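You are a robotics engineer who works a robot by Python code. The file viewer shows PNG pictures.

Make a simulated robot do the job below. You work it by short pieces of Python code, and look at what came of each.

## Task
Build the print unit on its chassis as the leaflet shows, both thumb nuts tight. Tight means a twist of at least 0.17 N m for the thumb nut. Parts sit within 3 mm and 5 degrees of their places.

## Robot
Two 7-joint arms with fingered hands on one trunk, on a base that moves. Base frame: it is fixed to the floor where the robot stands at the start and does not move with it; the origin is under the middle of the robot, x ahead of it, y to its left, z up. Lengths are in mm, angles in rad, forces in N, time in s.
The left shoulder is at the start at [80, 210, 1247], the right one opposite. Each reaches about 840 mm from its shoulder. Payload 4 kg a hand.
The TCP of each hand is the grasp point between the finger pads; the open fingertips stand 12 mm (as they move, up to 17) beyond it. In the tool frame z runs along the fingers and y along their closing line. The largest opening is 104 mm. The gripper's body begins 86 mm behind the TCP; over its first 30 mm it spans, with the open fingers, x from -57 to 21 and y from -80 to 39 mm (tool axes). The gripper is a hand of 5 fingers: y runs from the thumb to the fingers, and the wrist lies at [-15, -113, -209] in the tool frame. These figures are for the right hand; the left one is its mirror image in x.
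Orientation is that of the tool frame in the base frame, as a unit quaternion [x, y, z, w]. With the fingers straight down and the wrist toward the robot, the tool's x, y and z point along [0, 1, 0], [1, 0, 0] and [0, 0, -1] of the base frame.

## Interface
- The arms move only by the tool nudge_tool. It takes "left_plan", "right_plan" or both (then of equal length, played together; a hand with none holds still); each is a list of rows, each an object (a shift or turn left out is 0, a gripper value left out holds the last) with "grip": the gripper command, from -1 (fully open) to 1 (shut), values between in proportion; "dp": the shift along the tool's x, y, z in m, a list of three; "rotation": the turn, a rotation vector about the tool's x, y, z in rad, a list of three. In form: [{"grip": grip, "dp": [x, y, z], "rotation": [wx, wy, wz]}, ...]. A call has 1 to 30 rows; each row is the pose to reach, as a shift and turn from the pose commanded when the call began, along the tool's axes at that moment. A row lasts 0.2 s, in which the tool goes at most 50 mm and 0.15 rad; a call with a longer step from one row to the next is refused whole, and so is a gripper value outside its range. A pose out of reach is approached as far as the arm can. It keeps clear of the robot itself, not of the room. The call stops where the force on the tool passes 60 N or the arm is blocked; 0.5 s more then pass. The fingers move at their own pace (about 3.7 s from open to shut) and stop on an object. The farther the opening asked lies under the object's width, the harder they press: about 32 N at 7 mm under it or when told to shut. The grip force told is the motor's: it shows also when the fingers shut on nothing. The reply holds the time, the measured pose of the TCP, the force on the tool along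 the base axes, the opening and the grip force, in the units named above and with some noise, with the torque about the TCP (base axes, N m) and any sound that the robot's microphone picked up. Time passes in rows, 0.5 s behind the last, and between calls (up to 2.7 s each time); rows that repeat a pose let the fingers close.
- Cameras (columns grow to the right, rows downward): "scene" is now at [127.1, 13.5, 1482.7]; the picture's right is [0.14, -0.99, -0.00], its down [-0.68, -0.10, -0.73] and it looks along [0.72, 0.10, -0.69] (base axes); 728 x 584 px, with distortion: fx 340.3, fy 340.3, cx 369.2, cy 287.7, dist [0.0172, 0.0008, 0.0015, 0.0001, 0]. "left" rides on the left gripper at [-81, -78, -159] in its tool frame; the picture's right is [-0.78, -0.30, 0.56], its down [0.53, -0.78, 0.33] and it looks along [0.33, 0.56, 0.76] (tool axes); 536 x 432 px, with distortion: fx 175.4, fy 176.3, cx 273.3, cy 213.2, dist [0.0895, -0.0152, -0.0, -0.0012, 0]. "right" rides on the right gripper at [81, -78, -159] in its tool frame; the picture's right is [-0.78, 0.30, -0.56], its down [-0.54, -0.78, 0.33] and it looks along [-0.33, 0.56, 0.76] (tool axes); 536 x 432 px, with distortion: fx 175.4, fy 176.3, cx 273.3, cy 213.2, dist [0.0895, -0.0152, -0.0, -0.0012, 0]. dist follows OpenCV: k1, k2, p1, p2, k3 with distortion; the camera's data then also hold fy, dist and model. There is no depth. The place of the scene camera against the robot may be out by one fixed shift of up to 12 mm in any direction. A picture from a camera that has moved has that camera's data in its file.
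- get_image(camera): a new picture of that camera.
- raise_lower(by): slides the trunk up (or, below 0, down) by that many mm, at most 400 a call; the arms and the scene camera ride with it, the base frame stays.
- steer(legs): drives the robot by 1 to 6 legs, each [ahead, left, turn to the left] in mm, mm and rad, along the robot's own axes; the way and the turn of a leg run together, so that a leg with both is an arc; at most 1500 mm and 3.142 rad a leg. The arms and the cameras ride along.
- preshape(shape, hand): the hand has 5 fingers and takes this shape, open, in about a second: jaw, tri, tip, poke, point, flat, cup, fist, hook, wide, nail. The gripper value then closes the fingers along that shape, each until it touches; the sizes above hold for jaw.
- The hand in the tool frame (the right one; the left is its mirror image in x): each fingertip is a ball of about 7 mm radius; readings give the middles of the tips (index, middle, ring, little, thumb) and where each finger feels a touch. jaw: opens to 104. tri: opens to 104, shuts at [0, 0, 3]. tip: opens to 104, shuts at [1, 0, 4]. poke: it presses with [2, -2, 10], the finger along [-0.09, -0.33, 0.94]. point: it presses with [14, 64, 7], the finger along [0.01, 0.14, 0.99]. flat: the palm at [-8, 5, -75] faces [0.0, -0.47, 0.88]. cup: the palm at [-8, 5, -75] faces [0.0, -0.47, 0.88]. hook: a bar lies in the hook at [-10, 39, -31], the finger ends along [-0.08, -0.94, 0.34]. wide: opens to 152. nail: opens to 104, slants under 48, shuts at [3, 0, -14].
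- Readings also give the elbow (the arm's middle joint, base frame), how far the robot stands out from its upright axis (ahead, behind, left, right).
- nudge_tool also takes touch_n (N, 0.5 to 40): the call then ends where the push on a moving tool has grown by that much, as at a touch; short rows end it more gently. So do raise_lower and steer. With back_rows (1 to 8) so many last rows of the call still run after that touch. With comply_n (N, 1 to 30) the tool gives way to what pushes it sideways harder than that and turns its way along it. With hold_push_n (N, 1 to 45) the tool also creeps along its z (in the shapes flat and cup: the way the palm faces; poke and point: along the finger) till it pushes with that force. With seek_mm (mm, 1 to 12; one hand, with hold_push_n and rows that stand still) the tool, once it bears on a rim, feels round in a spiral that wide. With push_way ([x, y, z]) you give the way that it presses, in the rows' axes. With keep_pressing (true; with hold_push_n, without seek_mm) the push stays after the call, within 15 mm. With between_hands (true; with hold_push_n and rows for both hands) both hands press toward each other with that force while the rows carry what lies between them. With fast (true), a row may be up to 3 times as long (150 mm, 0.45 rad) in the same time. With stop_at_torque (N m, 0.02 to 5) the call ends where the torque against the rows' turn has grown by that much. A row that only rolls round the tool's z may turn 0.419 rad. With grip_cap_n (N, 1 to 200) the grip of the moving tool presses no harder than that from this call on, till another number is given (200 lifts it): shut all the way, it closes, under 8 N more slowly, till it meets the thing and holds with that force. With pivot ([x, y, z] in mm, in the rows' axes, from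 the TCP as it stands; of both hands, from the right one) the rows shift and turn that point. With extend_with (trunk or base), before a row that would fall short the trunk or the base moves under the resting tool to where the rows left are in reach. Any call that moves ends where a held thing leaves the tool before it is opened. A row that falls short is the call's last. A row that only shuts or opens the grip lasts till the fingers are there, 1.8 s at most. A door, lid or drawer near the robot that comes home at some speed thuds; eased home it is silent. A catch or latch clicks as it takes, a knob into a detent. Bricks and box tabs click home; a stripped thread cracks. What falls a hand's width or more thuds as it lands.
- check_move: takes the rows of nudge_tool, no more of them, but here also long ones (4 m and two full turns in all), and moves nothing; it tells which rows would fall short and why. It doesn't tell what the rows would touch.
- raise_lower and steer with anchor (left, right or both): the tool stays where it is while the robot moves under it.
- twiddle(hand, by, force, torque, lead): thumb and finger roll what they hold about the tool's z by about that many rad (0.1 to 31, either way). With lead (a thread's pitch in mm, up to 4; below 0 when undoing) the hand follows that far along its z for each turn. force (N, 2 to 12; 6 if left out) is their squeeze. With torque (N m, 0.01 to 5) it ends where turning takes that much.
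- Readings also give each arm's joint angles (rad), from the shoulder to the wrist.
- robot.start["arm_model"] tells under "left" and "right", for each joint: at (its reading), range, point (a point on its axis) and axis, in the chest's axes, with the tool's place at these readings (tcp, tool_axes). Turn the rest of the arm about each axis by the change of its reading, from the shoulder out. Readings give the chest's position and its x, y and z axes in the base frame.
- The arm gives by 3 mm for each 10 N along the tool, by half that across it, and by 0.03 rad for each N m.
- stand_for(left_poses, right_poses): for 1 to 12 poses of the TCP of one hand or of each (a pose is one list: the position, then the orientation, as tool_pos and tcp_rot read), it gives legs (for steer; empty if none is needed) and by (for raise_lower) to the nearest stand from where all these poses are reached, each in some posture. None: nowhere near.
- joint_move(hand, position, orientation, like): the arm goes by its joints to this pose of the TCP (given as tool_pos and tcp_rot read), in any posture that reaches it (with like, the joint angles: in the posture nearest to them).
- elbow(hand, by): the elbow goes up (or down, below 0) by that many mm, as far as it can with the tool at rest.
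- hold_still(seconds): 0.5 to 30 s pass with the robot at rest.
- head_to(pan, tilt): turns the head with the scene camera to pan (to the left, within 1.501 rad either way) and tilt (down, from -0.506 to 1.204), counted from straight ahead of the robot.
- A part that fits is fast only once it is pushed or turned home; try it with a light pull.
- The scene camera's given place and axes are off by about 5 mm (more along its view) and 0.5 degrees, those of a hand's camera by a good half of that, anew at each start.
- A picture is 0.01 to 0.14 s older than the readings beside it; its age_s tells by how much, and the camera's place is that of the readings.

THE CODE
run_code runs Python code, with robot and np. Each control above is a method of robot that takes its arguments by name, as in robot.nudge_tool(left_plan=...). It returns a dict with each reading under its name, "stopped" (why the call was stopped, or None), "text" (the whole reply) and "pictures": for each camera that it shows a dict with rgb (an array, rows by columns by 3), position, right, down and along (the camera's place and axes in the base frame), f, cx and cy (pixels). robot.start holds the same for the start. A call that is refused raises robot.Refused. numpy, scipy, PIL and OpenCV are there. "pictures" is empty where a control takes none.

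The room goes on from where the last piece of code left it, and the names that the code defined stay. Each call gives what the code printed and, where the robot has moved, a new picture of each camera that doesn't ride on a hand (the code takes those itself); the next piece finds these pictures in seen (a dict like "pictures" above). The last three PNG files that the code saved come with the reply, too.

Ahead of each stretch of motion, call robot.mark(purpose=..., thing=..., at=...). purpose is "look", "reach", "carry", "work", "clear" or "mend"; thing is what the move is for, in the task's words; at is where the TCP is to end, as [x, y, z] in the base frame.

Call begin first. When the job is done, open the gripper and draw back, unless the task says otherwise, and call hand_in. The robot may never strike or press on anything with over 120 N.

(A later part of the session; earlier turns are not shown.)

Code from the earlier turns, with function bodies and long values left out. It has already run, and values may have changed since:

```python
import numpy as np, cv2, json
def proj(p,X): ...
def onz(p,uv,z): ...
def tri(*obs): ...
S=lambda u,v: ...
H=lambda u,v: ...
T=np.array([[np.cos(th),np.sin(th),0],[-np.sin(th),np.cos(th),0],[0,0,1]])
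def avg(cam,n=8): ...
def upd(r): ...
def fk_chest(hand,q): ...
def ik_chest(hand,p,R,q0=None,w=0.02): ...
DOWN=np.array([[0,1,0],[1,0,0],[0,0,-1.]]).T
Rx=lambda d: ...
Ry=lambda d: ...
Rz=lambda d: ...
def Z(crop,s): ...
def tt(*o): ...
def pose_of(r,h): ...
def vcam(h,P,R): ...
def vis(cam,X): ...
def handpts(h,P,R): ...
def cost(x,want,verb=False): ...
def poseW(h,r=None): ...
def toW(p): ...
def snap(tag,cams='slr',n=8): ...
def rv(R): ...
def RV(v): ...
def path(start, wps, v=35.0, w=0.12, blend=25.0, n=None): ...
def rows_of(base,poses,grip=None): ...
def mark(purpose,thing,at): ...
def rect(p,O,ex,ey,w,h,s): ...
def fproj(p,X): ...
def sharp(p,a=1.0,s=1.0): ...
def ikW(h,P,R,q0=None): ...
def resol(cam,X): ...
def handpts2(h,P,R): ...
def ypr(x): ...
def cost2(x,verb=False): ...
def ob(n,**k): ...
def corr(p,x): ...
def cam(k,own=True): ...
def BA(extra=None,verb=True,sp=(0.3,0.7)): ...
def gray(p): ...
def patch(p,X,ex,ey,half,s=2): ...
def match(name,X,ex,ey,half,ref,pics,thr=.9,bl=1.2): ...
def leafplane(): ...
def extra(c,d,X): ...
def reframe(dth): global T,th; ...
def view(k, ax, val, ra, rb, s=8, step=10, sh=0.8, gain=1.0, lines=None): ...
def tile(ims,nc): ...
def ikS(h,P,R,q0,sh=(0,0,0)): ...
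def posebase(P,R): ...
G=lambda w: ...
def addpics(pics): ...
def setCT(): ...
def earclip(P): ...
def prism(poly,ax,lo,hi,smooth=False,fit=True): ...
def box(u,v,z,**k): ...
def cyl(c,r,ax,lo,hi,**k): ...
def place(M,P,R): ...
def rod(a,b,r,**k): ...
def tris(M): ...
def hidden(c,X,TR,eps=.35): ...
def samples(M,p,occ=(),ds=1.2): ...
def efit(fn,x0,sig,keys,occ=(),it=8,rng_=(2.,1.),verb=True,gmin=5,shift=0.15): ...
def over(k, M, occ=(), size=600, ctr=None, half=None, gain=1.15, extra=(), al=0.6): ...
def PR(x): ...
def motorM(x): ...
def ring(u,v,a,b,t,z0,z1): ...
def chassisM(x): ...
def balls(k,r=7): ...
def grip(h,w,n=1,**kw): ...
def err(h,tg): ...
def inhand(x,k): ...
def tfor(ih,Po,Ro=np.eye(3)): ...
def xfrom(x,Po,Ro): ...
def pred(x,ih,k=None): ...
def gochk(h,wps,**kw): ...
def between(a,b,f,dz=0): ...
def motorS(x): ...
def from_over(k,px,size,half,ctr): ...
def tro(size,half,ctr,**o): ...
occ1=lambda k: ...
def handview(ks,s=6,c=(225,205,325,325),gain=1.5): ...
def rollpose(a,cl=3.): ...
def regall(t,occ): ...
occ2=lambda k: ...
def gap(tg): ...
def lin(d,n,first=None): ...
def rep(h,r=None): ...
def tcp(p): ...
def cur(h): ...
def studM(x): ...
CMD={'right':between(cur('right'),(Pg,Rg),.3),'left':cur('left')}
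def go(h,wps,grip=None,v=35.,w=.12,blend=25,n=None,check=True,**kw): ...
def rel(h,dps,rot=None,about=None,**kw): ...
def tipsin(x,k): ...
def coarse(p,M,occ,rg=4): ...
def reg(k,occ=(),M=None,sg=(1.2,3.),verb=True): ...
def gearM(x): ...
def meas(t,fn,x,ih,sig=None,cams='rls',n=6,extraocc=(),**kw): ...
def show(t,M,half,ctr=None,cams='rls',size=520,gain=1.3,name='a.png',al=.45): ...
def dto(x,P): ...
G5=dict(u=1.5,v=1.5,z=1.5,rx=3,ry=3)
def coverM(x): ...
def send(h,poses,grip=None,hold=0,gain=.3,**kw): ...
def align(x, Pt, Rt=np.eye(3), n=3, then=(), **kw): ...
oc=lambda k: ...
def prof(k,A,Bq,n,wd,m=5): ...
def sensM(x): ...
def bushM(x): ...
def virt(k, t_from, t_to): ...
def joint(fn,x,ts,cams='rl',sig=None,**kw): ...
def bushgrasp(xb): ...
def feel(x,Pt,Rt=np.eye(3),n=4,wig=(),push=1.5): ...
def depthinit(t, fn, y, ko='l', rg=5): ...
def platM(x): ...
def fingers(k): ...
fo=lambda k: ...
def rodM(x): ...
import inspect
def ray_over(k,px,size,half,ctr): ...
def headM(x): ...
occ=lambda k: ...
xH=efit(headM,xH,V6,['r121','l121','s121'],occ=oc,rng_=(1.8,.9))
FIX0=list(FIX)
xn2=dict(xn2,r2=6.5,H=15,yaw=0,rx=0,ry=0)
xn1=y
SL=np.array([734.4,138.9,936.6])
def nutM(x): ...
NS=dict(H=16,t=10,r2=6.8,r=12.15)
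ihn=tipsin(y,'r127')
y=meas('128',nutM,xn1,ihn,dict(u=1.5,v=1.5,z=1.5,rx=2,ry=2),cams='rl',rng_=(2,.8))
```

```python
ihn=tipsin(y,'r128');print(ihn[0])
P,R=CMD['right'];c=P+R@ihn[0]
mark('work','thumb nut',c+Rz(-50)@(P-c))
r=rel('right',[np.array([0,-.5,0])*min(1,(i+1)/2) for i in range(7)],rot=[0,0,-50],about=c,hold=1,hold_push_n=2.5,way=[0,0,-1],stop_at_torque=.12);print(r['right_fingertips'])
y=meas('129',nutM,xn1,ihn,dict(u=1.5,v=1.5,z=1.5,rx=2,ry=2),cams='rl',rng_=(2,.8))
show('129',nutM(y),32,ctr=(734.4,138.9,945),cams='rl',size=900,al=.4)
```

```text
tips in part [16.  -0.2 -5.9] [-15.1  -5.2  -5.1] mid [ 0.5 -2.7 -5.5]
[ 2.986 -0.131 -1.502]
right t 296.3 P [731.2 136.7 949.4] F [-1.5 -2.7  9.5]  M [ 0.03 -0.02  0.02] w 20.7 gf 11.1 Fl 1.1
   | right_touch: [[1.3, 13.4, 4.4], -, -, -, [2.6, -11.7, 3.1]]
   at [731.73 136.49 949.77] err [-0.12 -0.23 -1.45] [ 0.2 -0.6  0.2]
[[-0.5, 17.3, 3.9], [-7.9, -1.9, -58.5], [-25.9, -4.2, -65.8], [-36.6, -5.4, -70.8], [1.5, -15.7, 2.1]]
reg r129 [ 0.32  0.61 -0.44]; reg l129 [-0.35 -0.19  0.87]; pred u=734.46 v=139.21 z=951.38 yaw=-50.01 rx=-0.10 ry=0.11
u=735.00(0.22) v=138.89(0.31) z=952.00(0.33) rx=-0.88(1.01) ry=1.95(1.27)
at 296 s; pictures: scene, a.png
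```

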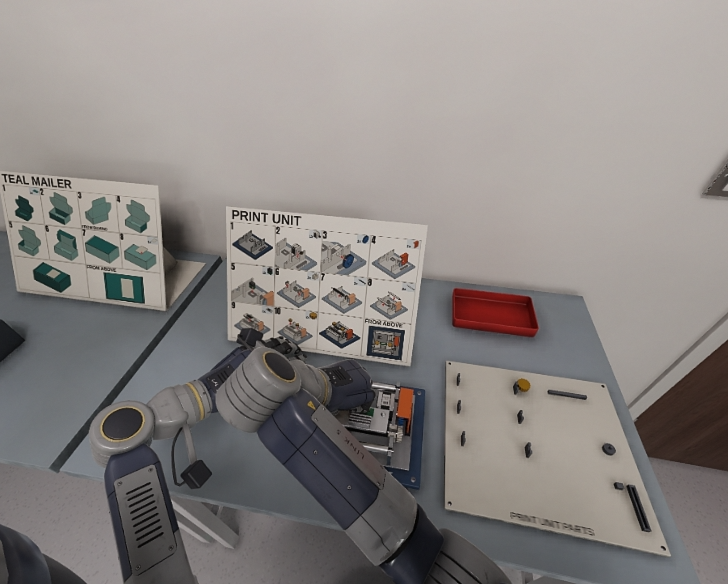

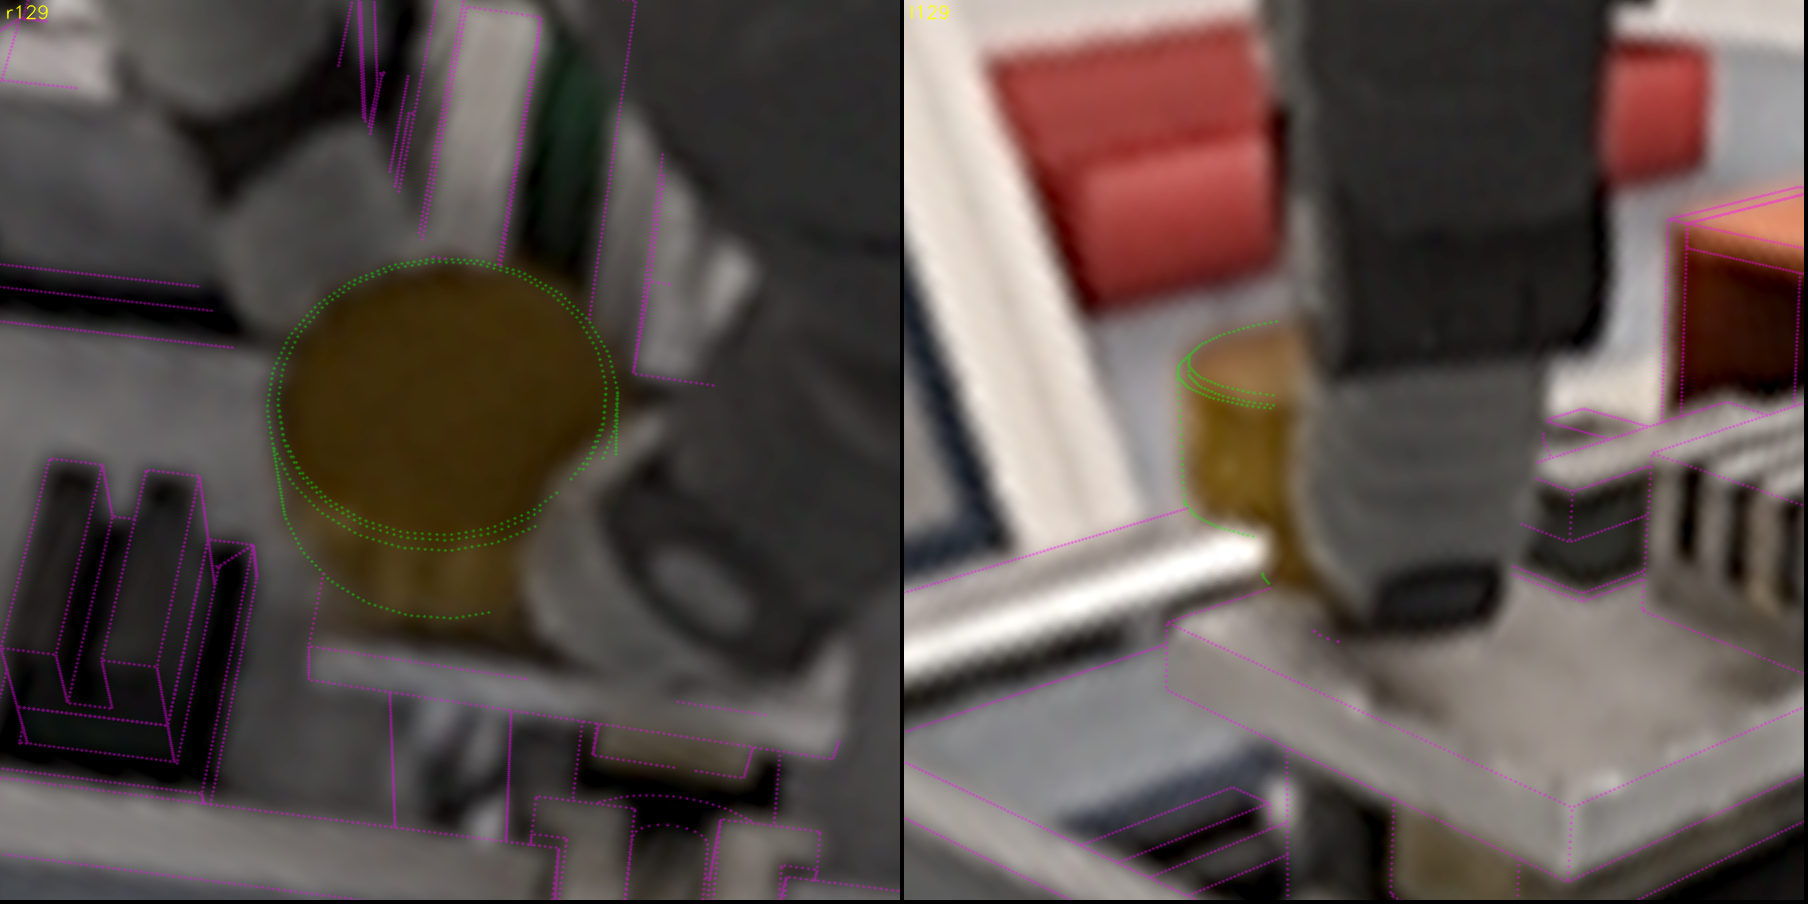

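```python
r=rel('right',[(-.2,-.3,1.2),(-.3,-.5,2.2),(-.3,-.5,3.0)],hold=2);print(r['right_fingertips'])
y=meas('130',nutM,xn1,ihn,dict(u=1.5,v=1.5,z=1.5,rx=2,ry=2),cams='rl',rng_=(2,.8))
show('130',nutM(y),32,ctr=(734.4,138.9,945),cams='rl',size=900,al=.4)
tipsin(y,'r130');
```

```text
right t 297.4 P [731.1 136.5 949.9] F [-0.7 -0.8  4.2] mean [-0.5 -1.1  4.6] M [-0.01 -0.01  0.  ] w 20.6 gf 11.2 Fl 0.4
   | right_touch: [[2.4, 12.5, 4.0], -, -, -, [2.0, -11.0, 2.3]]
   at [731.69 136.31 950.23] err [ 0.26  0.32 -2.54] [-0.1  0.1  0.1]
[[1.5, 16.0, 4.0], [-7.9, -1.9, -58.5], [-25.9, -4.2, -65.8], [-36.6, -5.4, -70.8], [1.5, -15.7, 2.1]]
reg r130 [ 0.29  0.66 -0.33]; reg l130 [-0.34 -0.21  0.91]; pred u=734.37 v=139.10 z=951.88 yaw=-49.95 rx=-0.21 ry=0.20
u=735.00(0.22) v=138.84(0.31) z=951.96(0.32) rx=-0.84(1.02) ry=1.85(1.25)
tips in part [15.6  1.4 -5.4] [-15.7  -4.2  -4.1] mid [-0.  -1.4 -4.7]
at 297 s; pictures: scene, a.png
```

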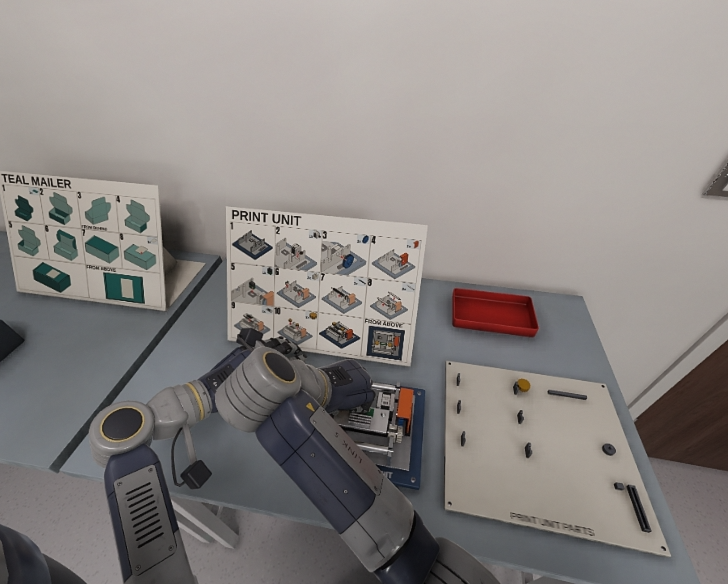

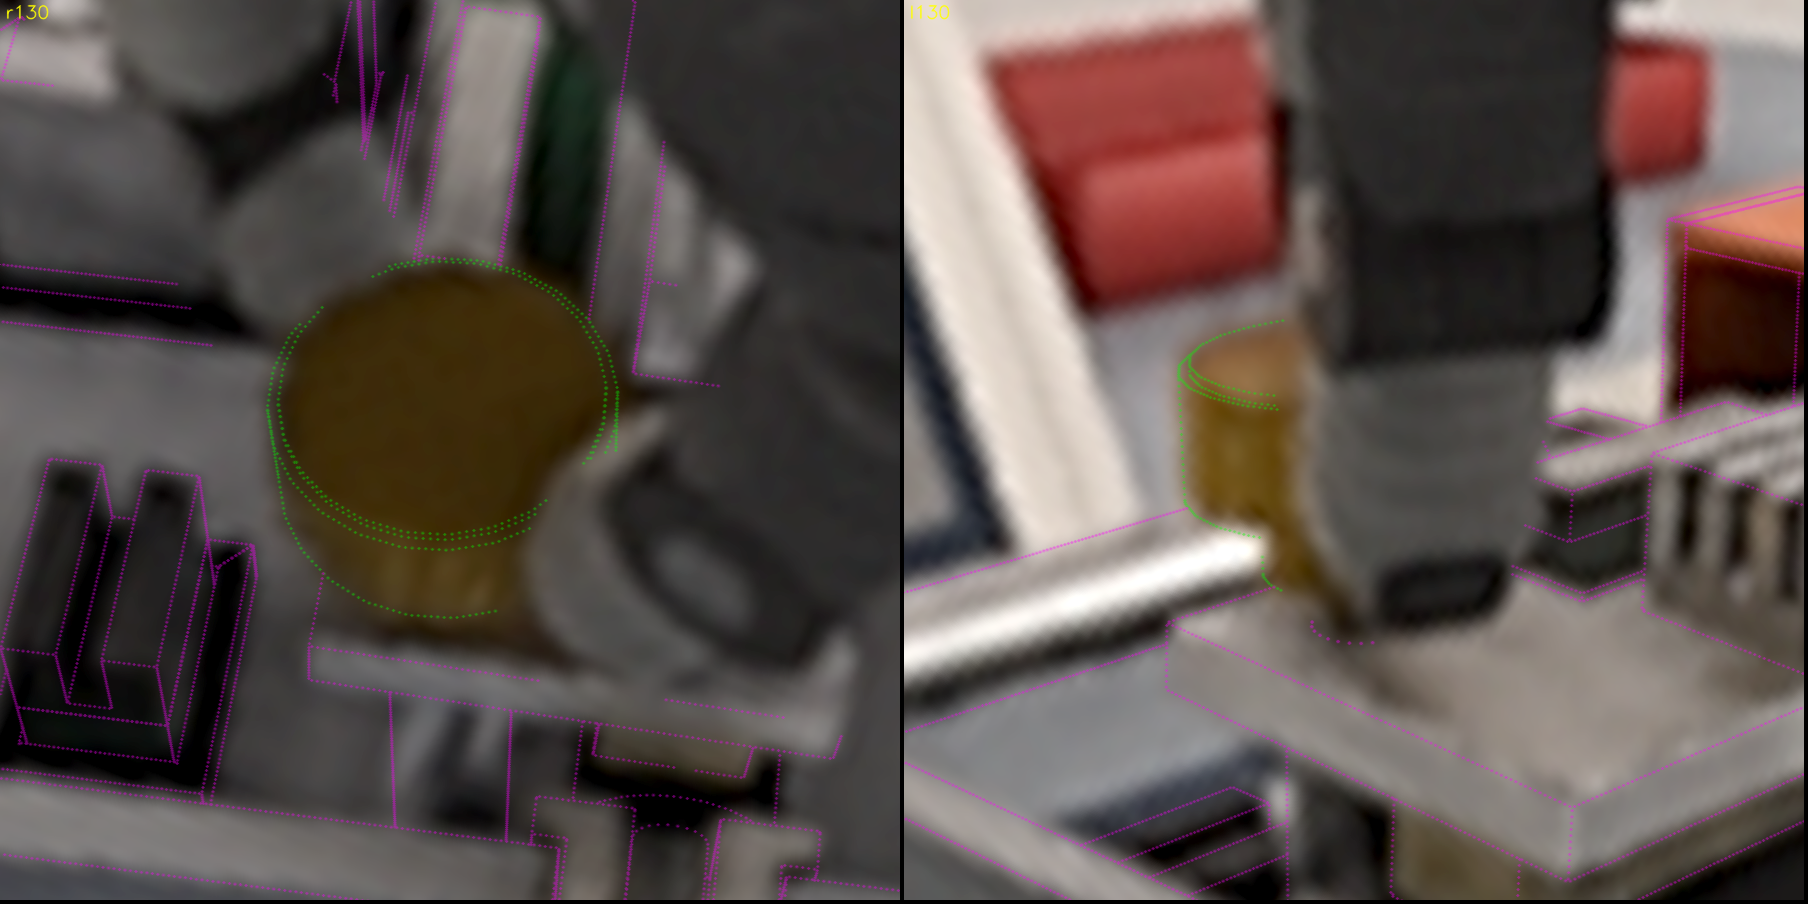

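```python
r=rel('right',[(0,0,1.4),(0,0,2.8),(0,0,4.0)],hold=2);print(r['right_fingertips'])
y=meas('131',nutM,xn1,ihn,dict(u=1.5,v=1.5,z=1.5,rx=2,ry=2),cams='rl',rng_=(2,.8))
show('131',nutM(y),32,ctr=(734.4,138.9,945),cams='rl',size=900,al=.4)
tipsin(y,'r131');print(r['text'])
```

```text
right t 298.5 P [732.1 137.1 952. ] F [-0.5 -0.3 -2.2] mean [-0.2 -0.3 -1.9] M [0.01 0.02 0.  ] w 19.8 gf 11.2 Fl 0.2
   | right_touch: [[2.4, 12.0, 4.3], -, -, -, [1.4, -11.4, 1.7]]
   at [731.57 136.8  951.86] err [ 0.14  0.8  -4.91] [-0.3  0.4  0.1]
[[1.2, 16.4, 3.7], [-7.9, -1.9, -58.5], [-25.9, -4.2, -65.8], [-36.6, -5.4, -70.8], [0.6, -16.2, 4.0]]
reg r131 [ 1.76  0.04 -0.4 ]; reg l131 [-0.38 -0.15  0.83]; pred u=734.63 v=138.76 z=953.00 yaw=-49.90 rx=-0.34 ry=0.51
u=735.00(0.22) v=138.83(0.31) z=952.06(0.33) rx=-0.97(1.00) ry=2.15(1.22)
tips in part [16.4  1.1 -4.1] [-15.6  -5.1  -5. ] mid [ 0.4 -2.  -4.5]
clock: 298.5
left_tool_pos: [652.0, 479.5, 936.0]
left_tcp_rot: [0.79, 0.536, 0.219, 0.203]
left_wrist_force: [-0.2, -0.1, 0.0]
left_mean force: [-0.38, 0.38, -0.23]
left_moment: [0.0, -0.04, -0.02]
left_width: 103.6
left_grip_force: 0.1
left_shape: jaw
left_fingertips: [[-5.9, 58.5, 3.3], [10.9, 58.9, 4.4], [27.9, 60.1, -0.1], [42.9, 57.7, -18.8], [0.8, -58.6, 1.8]]
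left_joint angles: [1.288, -0.08, -0.56, 1.888, 1.152, -1.449, -1.398]
left_elbow: [311.9, 298.3, 957.0]
right_tool_pos: [659.3, 346.5, 952.0]
right_tcp_rot: [0.834, 0.552, 0.014, -0.007]
right_wrist_force: [-0.4, -0.4, -2.2]
right_mean force: [-0.05, -0.36, -1.87]
right_moment: [0.0, 0.02, 0.0]
right_width: 19.8
right_grip_force: 11.2
right_shape: tip
right_fingertips: [[1.2, 16.4, 3.7], [-7.9, -1.9, -58.5], [-25.9, -4.2, -65.8], [-36.6, -5.4, -70.8], [0.6, -16.2, 4.0]]
right_touch: [[2.4, 12.0, 4.3], -, -, -, [1.4, -11.4, 1.7]]
right_joint angles: [-1.056, 0.702, 0.023, 1.333, -0.742, -2.014, 1.429]
right_elbow: [484.7, 116.6, 1009.1]
right joints allow a turn about the tool's z of: [1.745, -4.887]
trunk travel left (down, up): [-627.0, 213.0]
robot x, y, heading: [311.6, 115.7, 0.315]
stands out: [503.0, 270.0, 427.0, 300.0]
chest position: [312.1, 118.3, 1250.7]
chest axes: [[0.9513, 0.3083, -0.0019], [-0.3083, 0.9513, -0.0011], [0.0014, 0.0017, 1.0]]
head pan, tilt: [0.143, 0.756]
at 299 s; pictures: scene, a.png
```

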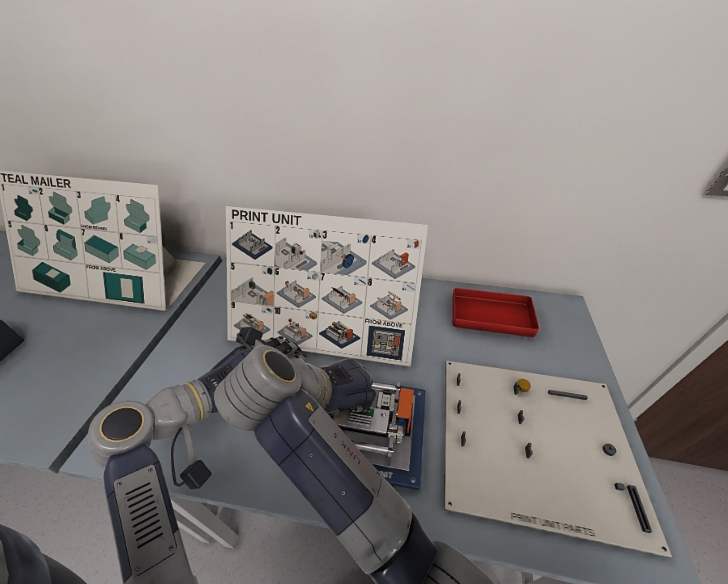

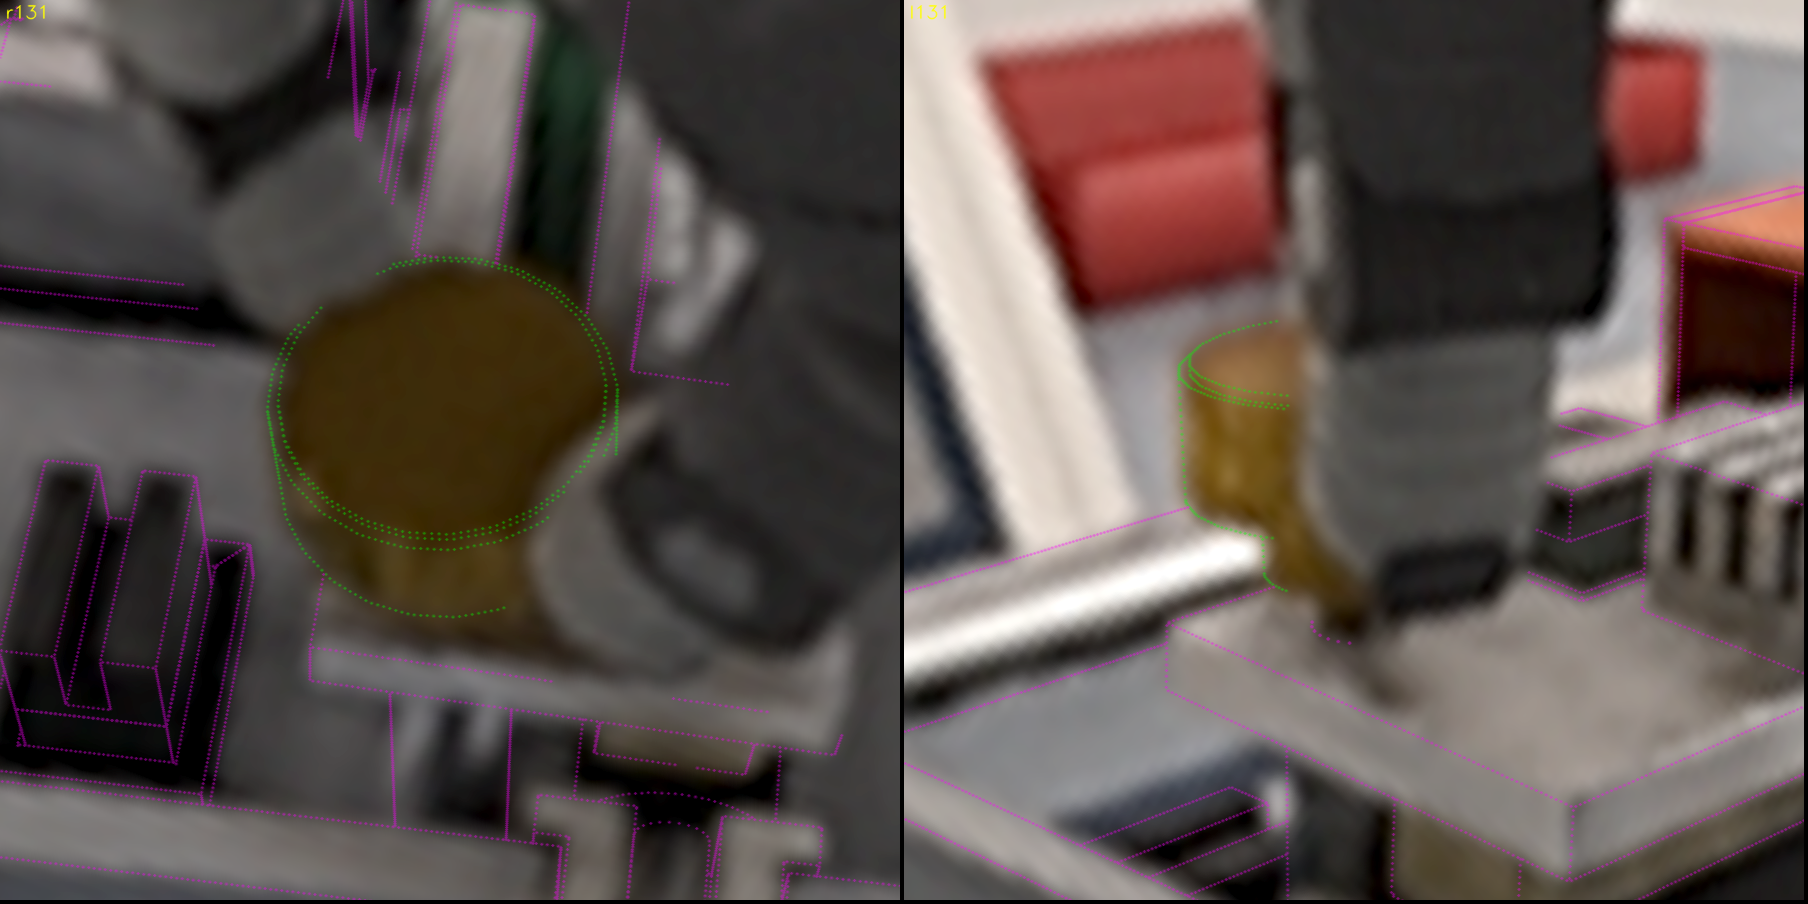

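```python
m=cur('right');CMD['right']=(m[0]+[0,0,.8],CMD['right'][1])
ih=inhand(dict(y,u=734.55,v=138.85,rx=0,ry=0),'r131');print(ih[0])
d=m[1]@np.array([ih[0][0]-.8,ih[0][1]+.2,0]);d[2]=-1.0;print(d)
mark('work','thumb nut',CMD['right'][0]+d+[0,0,-3.5])
r=grip('right',29,1)
P,R=CMD['right']
r=send('right',[between((P,R),(P+d*[.85,.85,1],Rz(-40)@DOWN),f) for f in(.6,1)])
snap('132','rl',6);regall('132',lambda k:fingers(k)+nutM(y))
yn=efit(nutM,dict(y,u=734.5,v=138.85,rx=0,ry=0),dict(u=.2,v=.2,z=1.5),['r132','l132'],occ=oc,rng_=(1.5,.8));print(tipsin(yn,'r132')[0])
show('132',nutM(yn),32,ctr=(734.4,138.9,945),cams='rl',size=900,al=.4)
```

```text
[ 2.972 -0.248 -0.562]
[ 1.361  1.692 -1.   ]
right t 300.5 P [732.4 135.8 952.1] F [-0.8 -0.1  0.9] mean [-0.1  0.3 -0.3] M [ 0.   -0.02  0.03] w 29.0 gf 0.1 Fl 0.4
   tips [-0.4, 22.6, 3.7] [-0.1, -22.2, 3.2]
right t 301.2 P [733.  138.1 950.7] F [0.4 0.5 0.7]  M [-0.   -0.01  0.01] w 29.0 gf 0.1 Fl 1.4
   at [732.59 137.94 950.63] err [-1.41  0.07 -0.58] [-0.1  0.4 -0.2]
reg r132 [ 1.45 -0.24 -0.31]; reg l132 [-0.39 -0.22  0.87]; u=734.63(0.14) v=138.85(0.16) z=952.06(0.27)
tips in part [22.7  1.7 -5.6] [-21.5  -5.6  -4.8] mid [ 0.6 -1.9 -5.2]
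[ 1.708 -0.129 -1.738]
at 301 s; pictures: scene, a.png
```

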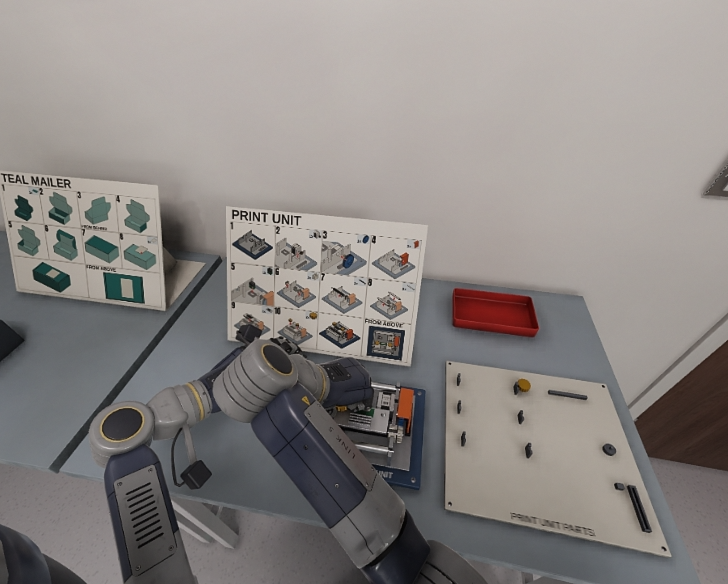

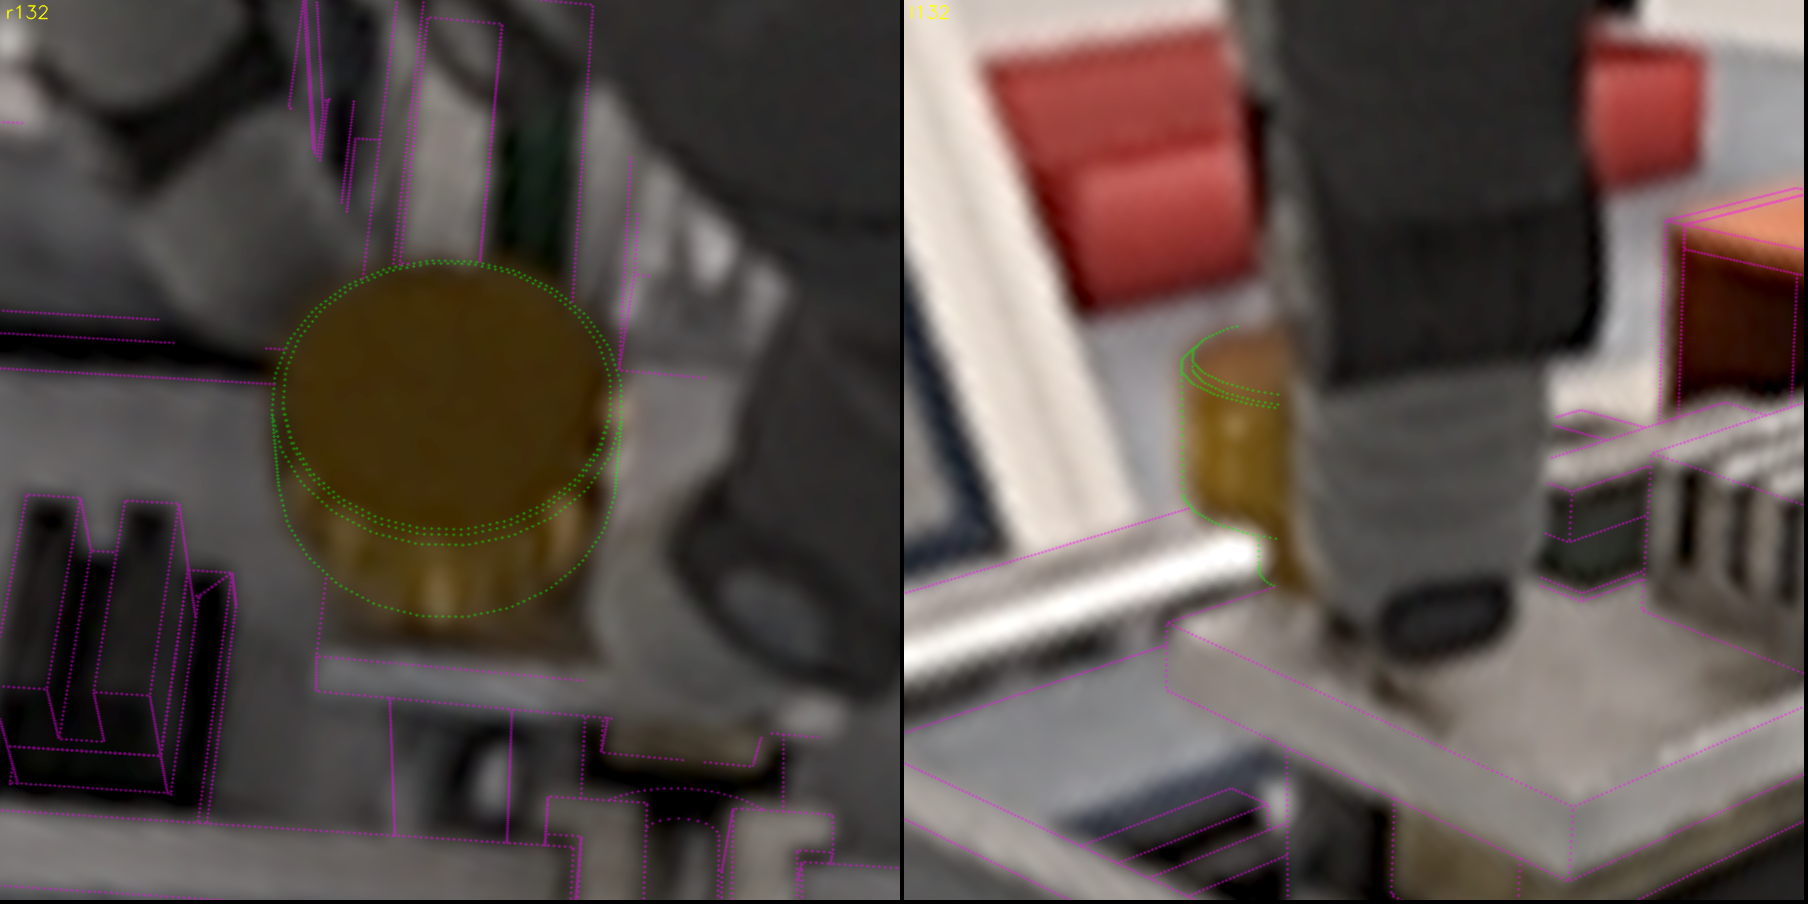

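```python
r=upd(robot.twiddle(hand='right',by=6.3,force=6,torque=0.1,lead=0.8));rep('right');print(r['right_fingertips']);CMD['right']=cur('right')
def nutz(t,y,cams='rl'):
    snap(t,cams,6);regall(t,lambda k:fingers(k)+nutM(y))
    y=efit(nutM,y,dict(u=.15,v=.15,z=2),[c+t for c in cams],occ=oc,rng_=(2.2,.8));print(tipsin(y,'r'+t)[0])
    show(t,nutM(y),32,ctr=(y['u'],y['v'],945),cams=cams,size=1800//len(cams),al=.4);return y
yn=nutz('133',dict(yn,z=951.2))
```

```text
right t 322.4 P [732.9 137.6 950.7] F [-0.5  0.1 -0.5] mean [ 0.2 -0.3  0.1] M [ 0.01 -0.01  0.  ] w 27.9 gf 0.0 Fl 1.2
   | fingers rolled: 6.318
   | strokes: 9
[[4.5, 21.0, 4.1], [-7.7, -2.7, -48.0], [-25.5, -5.4, -55.5], [-36.1, -6.9, -62.5], [-5.3, -21.8, 3.2]]
reg r133 [ 1.42 -0.31 -0.46]; reg l133 [-0.37 -0.18  0.81]; u=734.60(0.12) v=138.87(0.13) z=950.80(0.23)
tips in part [20.7  5.8 -4.9] [-19.9 -11.1  -3.7] mid [ 0.4 -2.6 -4.3]
[ 2.235 -0.394 -0.649]
at 322 s; pictures: scene, a.png
```

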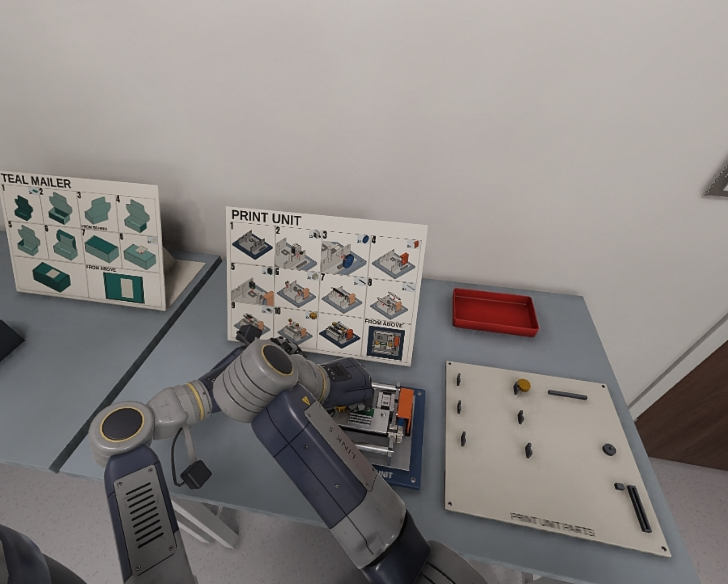

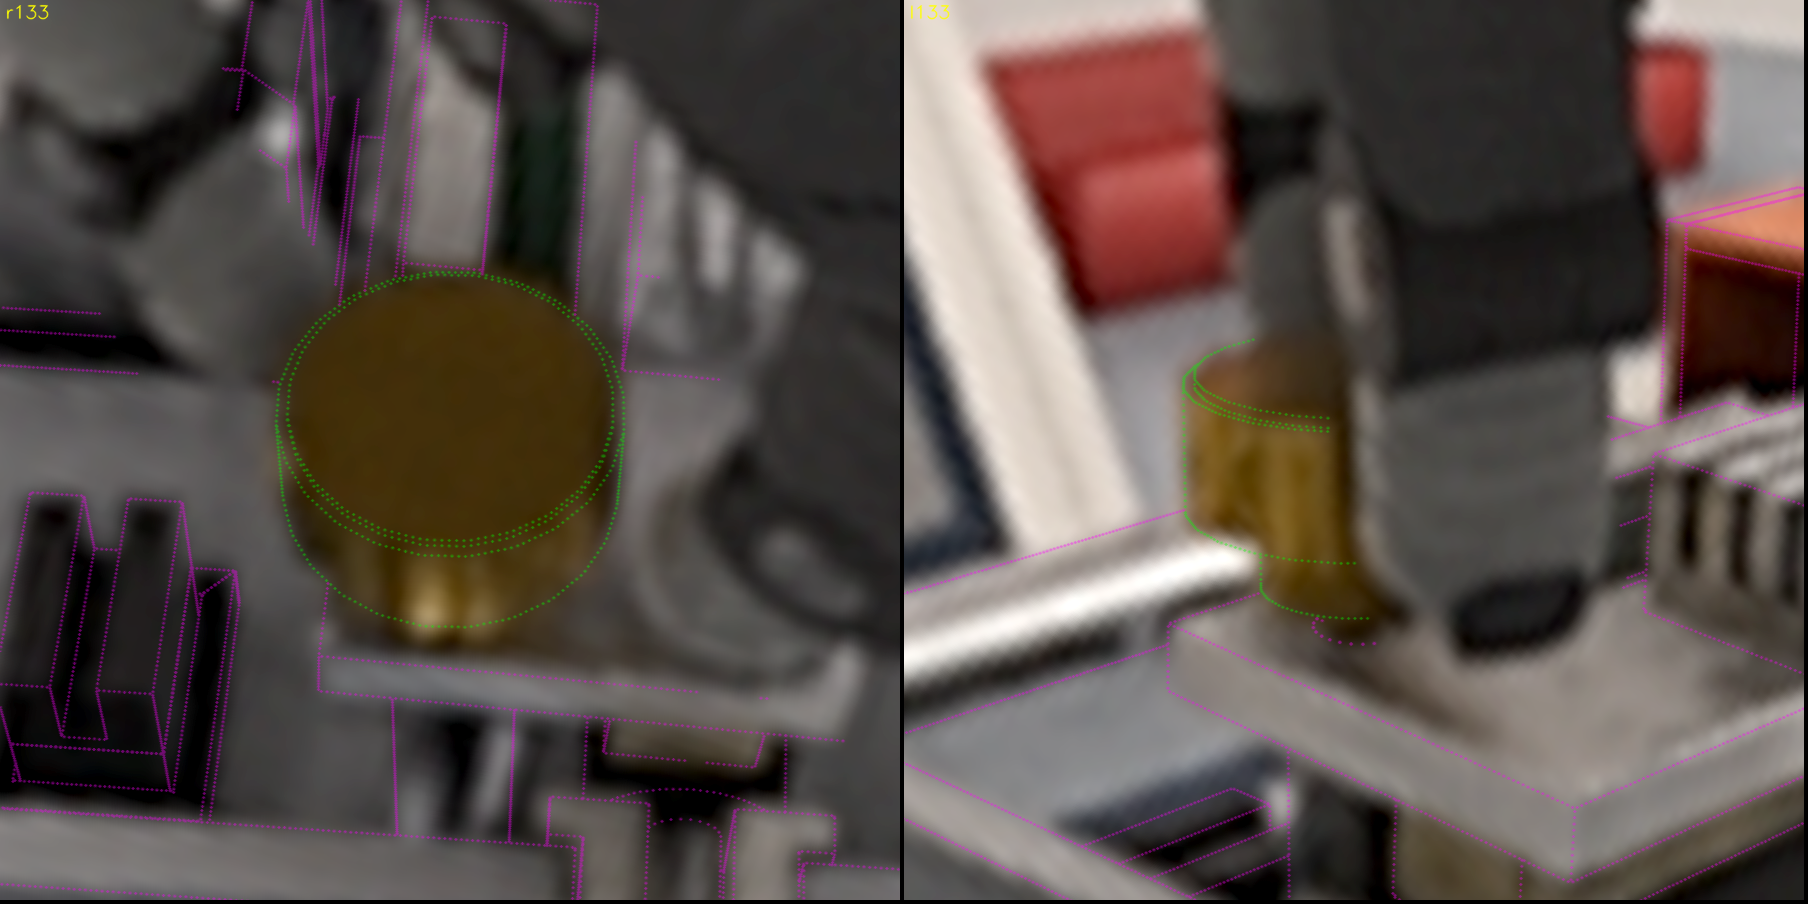

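```python
r=upd(robot.twiddle(hand='right',by=17,force=6,torque=0.08,lead=1.25));rep('right');print(r['right_fingertips']);CMD['right']=cur('right')
yn=nutz('134',dict(yn,z=948.3))
```

```text
right t 375.0 P [730.  137.3 949.7] F [0.5 0.5 0.3] mean [-2.   0.3 -0.5] M [-0.01 -0.01  0.  ] w 26.7 gf 0.0 Fl 0.9
   | right_touch: [[2.9, 20.7, 11.4], -, -, -, -]
   | fingers rolled: 13.439
   | strokes: 20
   | stopped: the twist at the wrist rose to the torque asked for
[[-0.1, 19.4, 3.9], [-7.9, -3.8, -58.2], [-25.3, -4.7, -64.1], [-36.6, -5.2, -69.5], [-0.7, -22.7, 2.6]]
reg r134 [ 0.1  -0.18 -1.18]; reg l134 [-0.03 -0.86  0.39]; u=734.46(0.11) v=138.78(0.12) z=947.45(0.18)
tips in part [ 15.5 -16.2  -3.3] [-18.5   8.6  -2.1] mid [-1.5 -3.8 -2.7]
[ 3.509 -2.683  0.515]
at 375 s; pictures: scene, a.png
```

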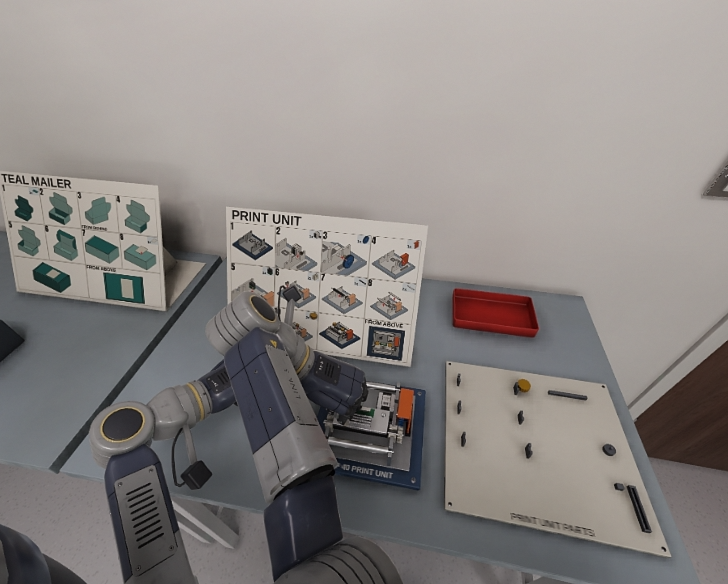

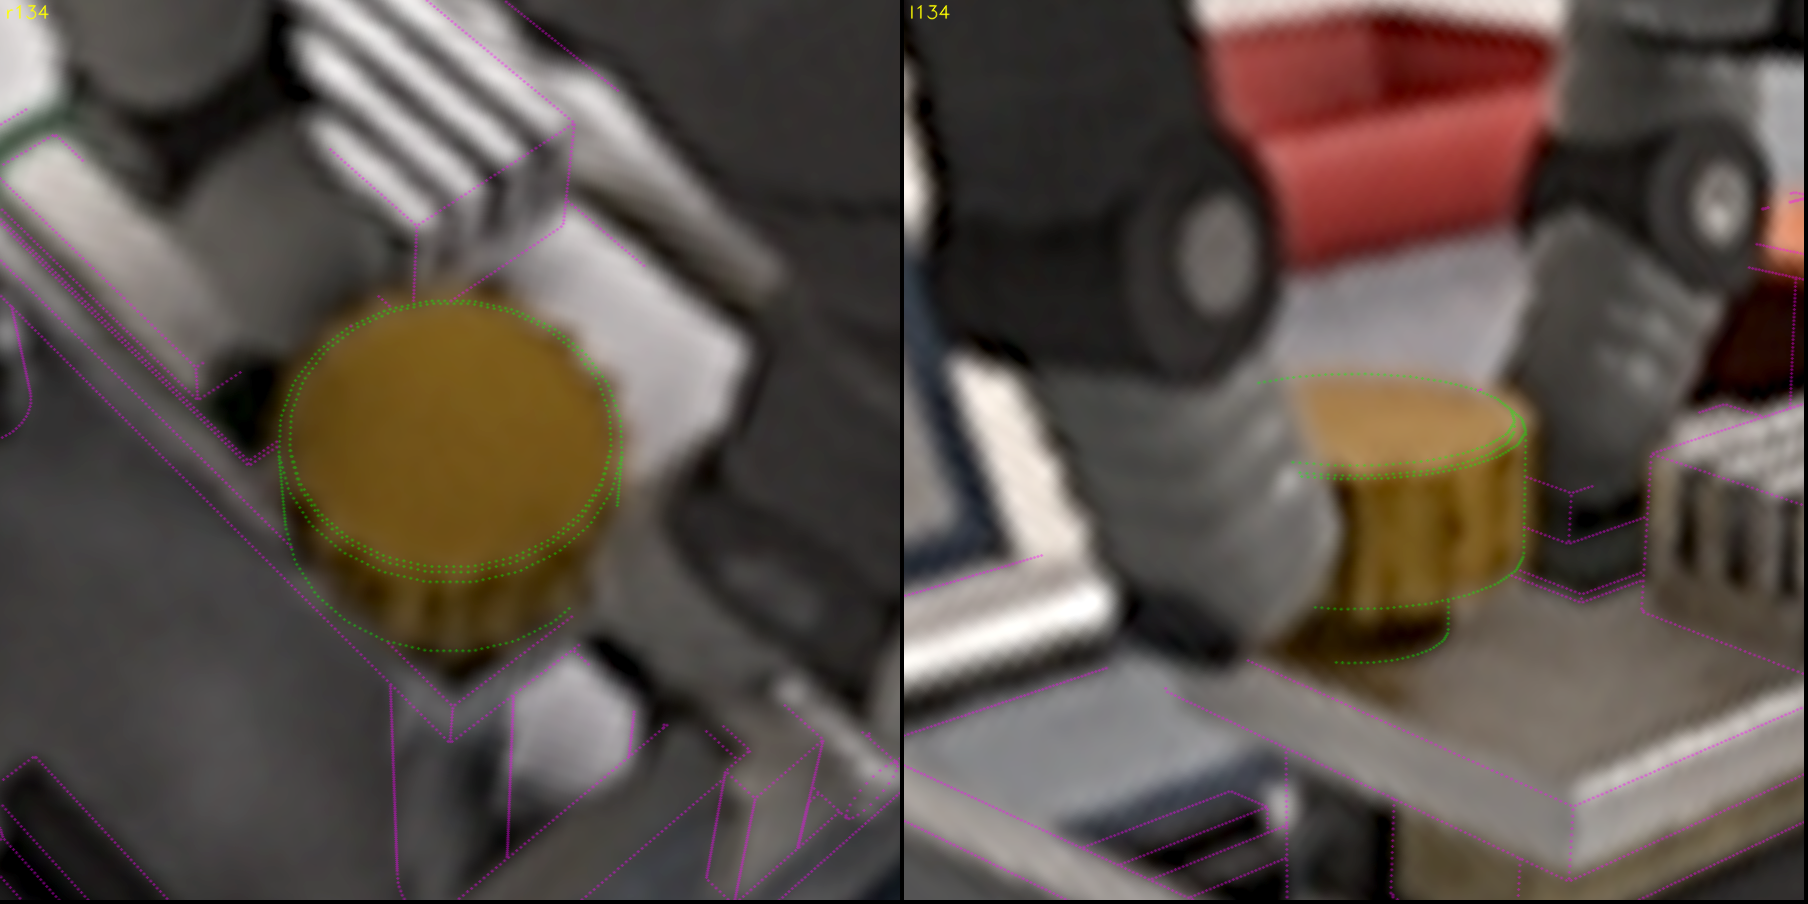

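```python
r=robot.get_image(camera='left');print([k for k in r]);print(r['text'][:300])
def wrench(n=30):
    F=[];M=[];t=[]
    for i in range(n):
        r=robot.get_image(camera='left')
        if 'right_moment' not in r:return None
        F.append(T@r['right_wrist_force']);M.append(T@r['right_moment']);t.append(r['clock'])
    F=np.array(F);M=np.array(M);print('F',F.mean(0).round(2),'M',M.mean(0).round(3),'sd',M.std(0).round(3),t[0],t[-1]);return F.mean(0),M.mean(0)
w0=wrench();print(CMD['right'])
```

```text
['stopped', 'text', 'taken', 'pictures']
taken
(array([730.527, 136.681, 949.425]), array([[ 0.998,  0.057, -0.007],
       [ 0.057, -0.998, -0.002],
       [-0.007,  0.001, -1.   ]]))
at 375 s; pictures: none, as the robot has not moved
```

```python
def wrench(n=30):
    F=[];M=[];t=[]
    for i in range(n):
        r=robot.check_move(right_plan=[{}])
        if 'right_moment' not in r:print([k for k in r]);return None
        F.append(T@r['right_wrist_force']);M.append(T@r['right_moment']);t.append(r['clock'])
    F=np.array(F);M=np.array(M);print('F',F.mean(0).round(2),'M',M.mean(0).round(3),'sd',M.std(0).round(3),t[0],t[-1]);return F.mean(0),M.mean(0)
w0=wrench(12)
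```

```text
['stopped', 'text', 'every row is in reach', 'right fingertips at the last pose, as now bent (base frame)', 'pictures']
at 375 s; pictures: scene
```

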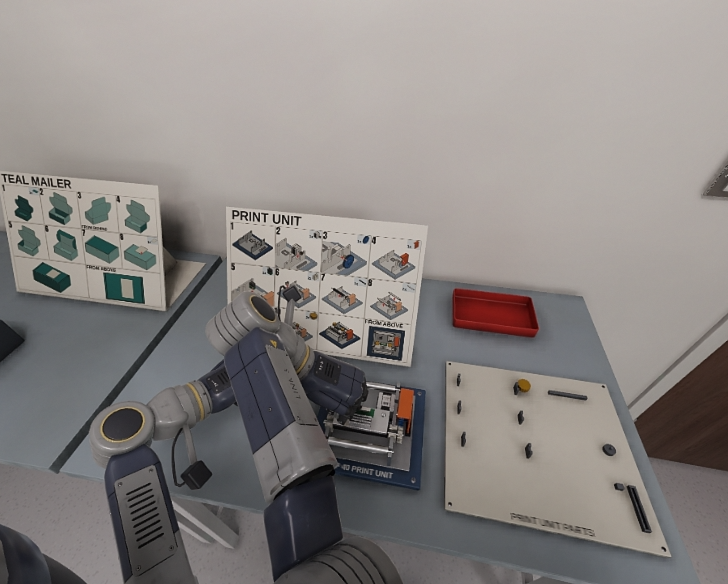

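```python
P,R=CMD['right'];tl=np.array([734.0,138.0,948.2]);Rl=Rz(-3)@DOWN
mark('work','thumb nut',tl)
p1=(np.array([732.6,138.6,951.3]),R)
ps=[p1]+[between(p1,(tl+[0,0,2.5],Rl),f) for f in np.linspace(0,1,12)[1:-1]]+[(tl+[0,0,1.2],Rl),(tl,Rl)]
r=send('right',ps,grip=G(31));print(r['right_fingertips'])
yn=nutz('135',dict(yn,yaw=0))
```

```text
right t 378.0 P [735.  138.3 947.5] F [-0.8  0.1  0.4]  M [0.03 0.02 0.03] w 33.0 gf 0.0 Fl 0.4
   at [734.69 138.48 947.16] err [ 0.69  0.48 -1.04] [-0.  -0.  -0.3]
[[-0.1, 23.4, 3.9], [-8.0, -4.0, -47.7], [-25.6, -6.5, -55.7], [-36.2, -8.6, -61.9], [-0.5, -22.9, 2.9]]
reg r135 [ 0.75 -0.19 -0.57]; reg l135 [-0.04 -0.81  0.43]; u=734.45(0.12) v=138.74(0.13) z=947.44(0.18)
tips in part [24.1 -1.8 -5. ] [-22.2   0.4  -4. ] mid [ 0.9 -0.7 -4.5]
[ 0.351 -0.731 -1.069]
at 378 s; pictures: scene, a.png
```

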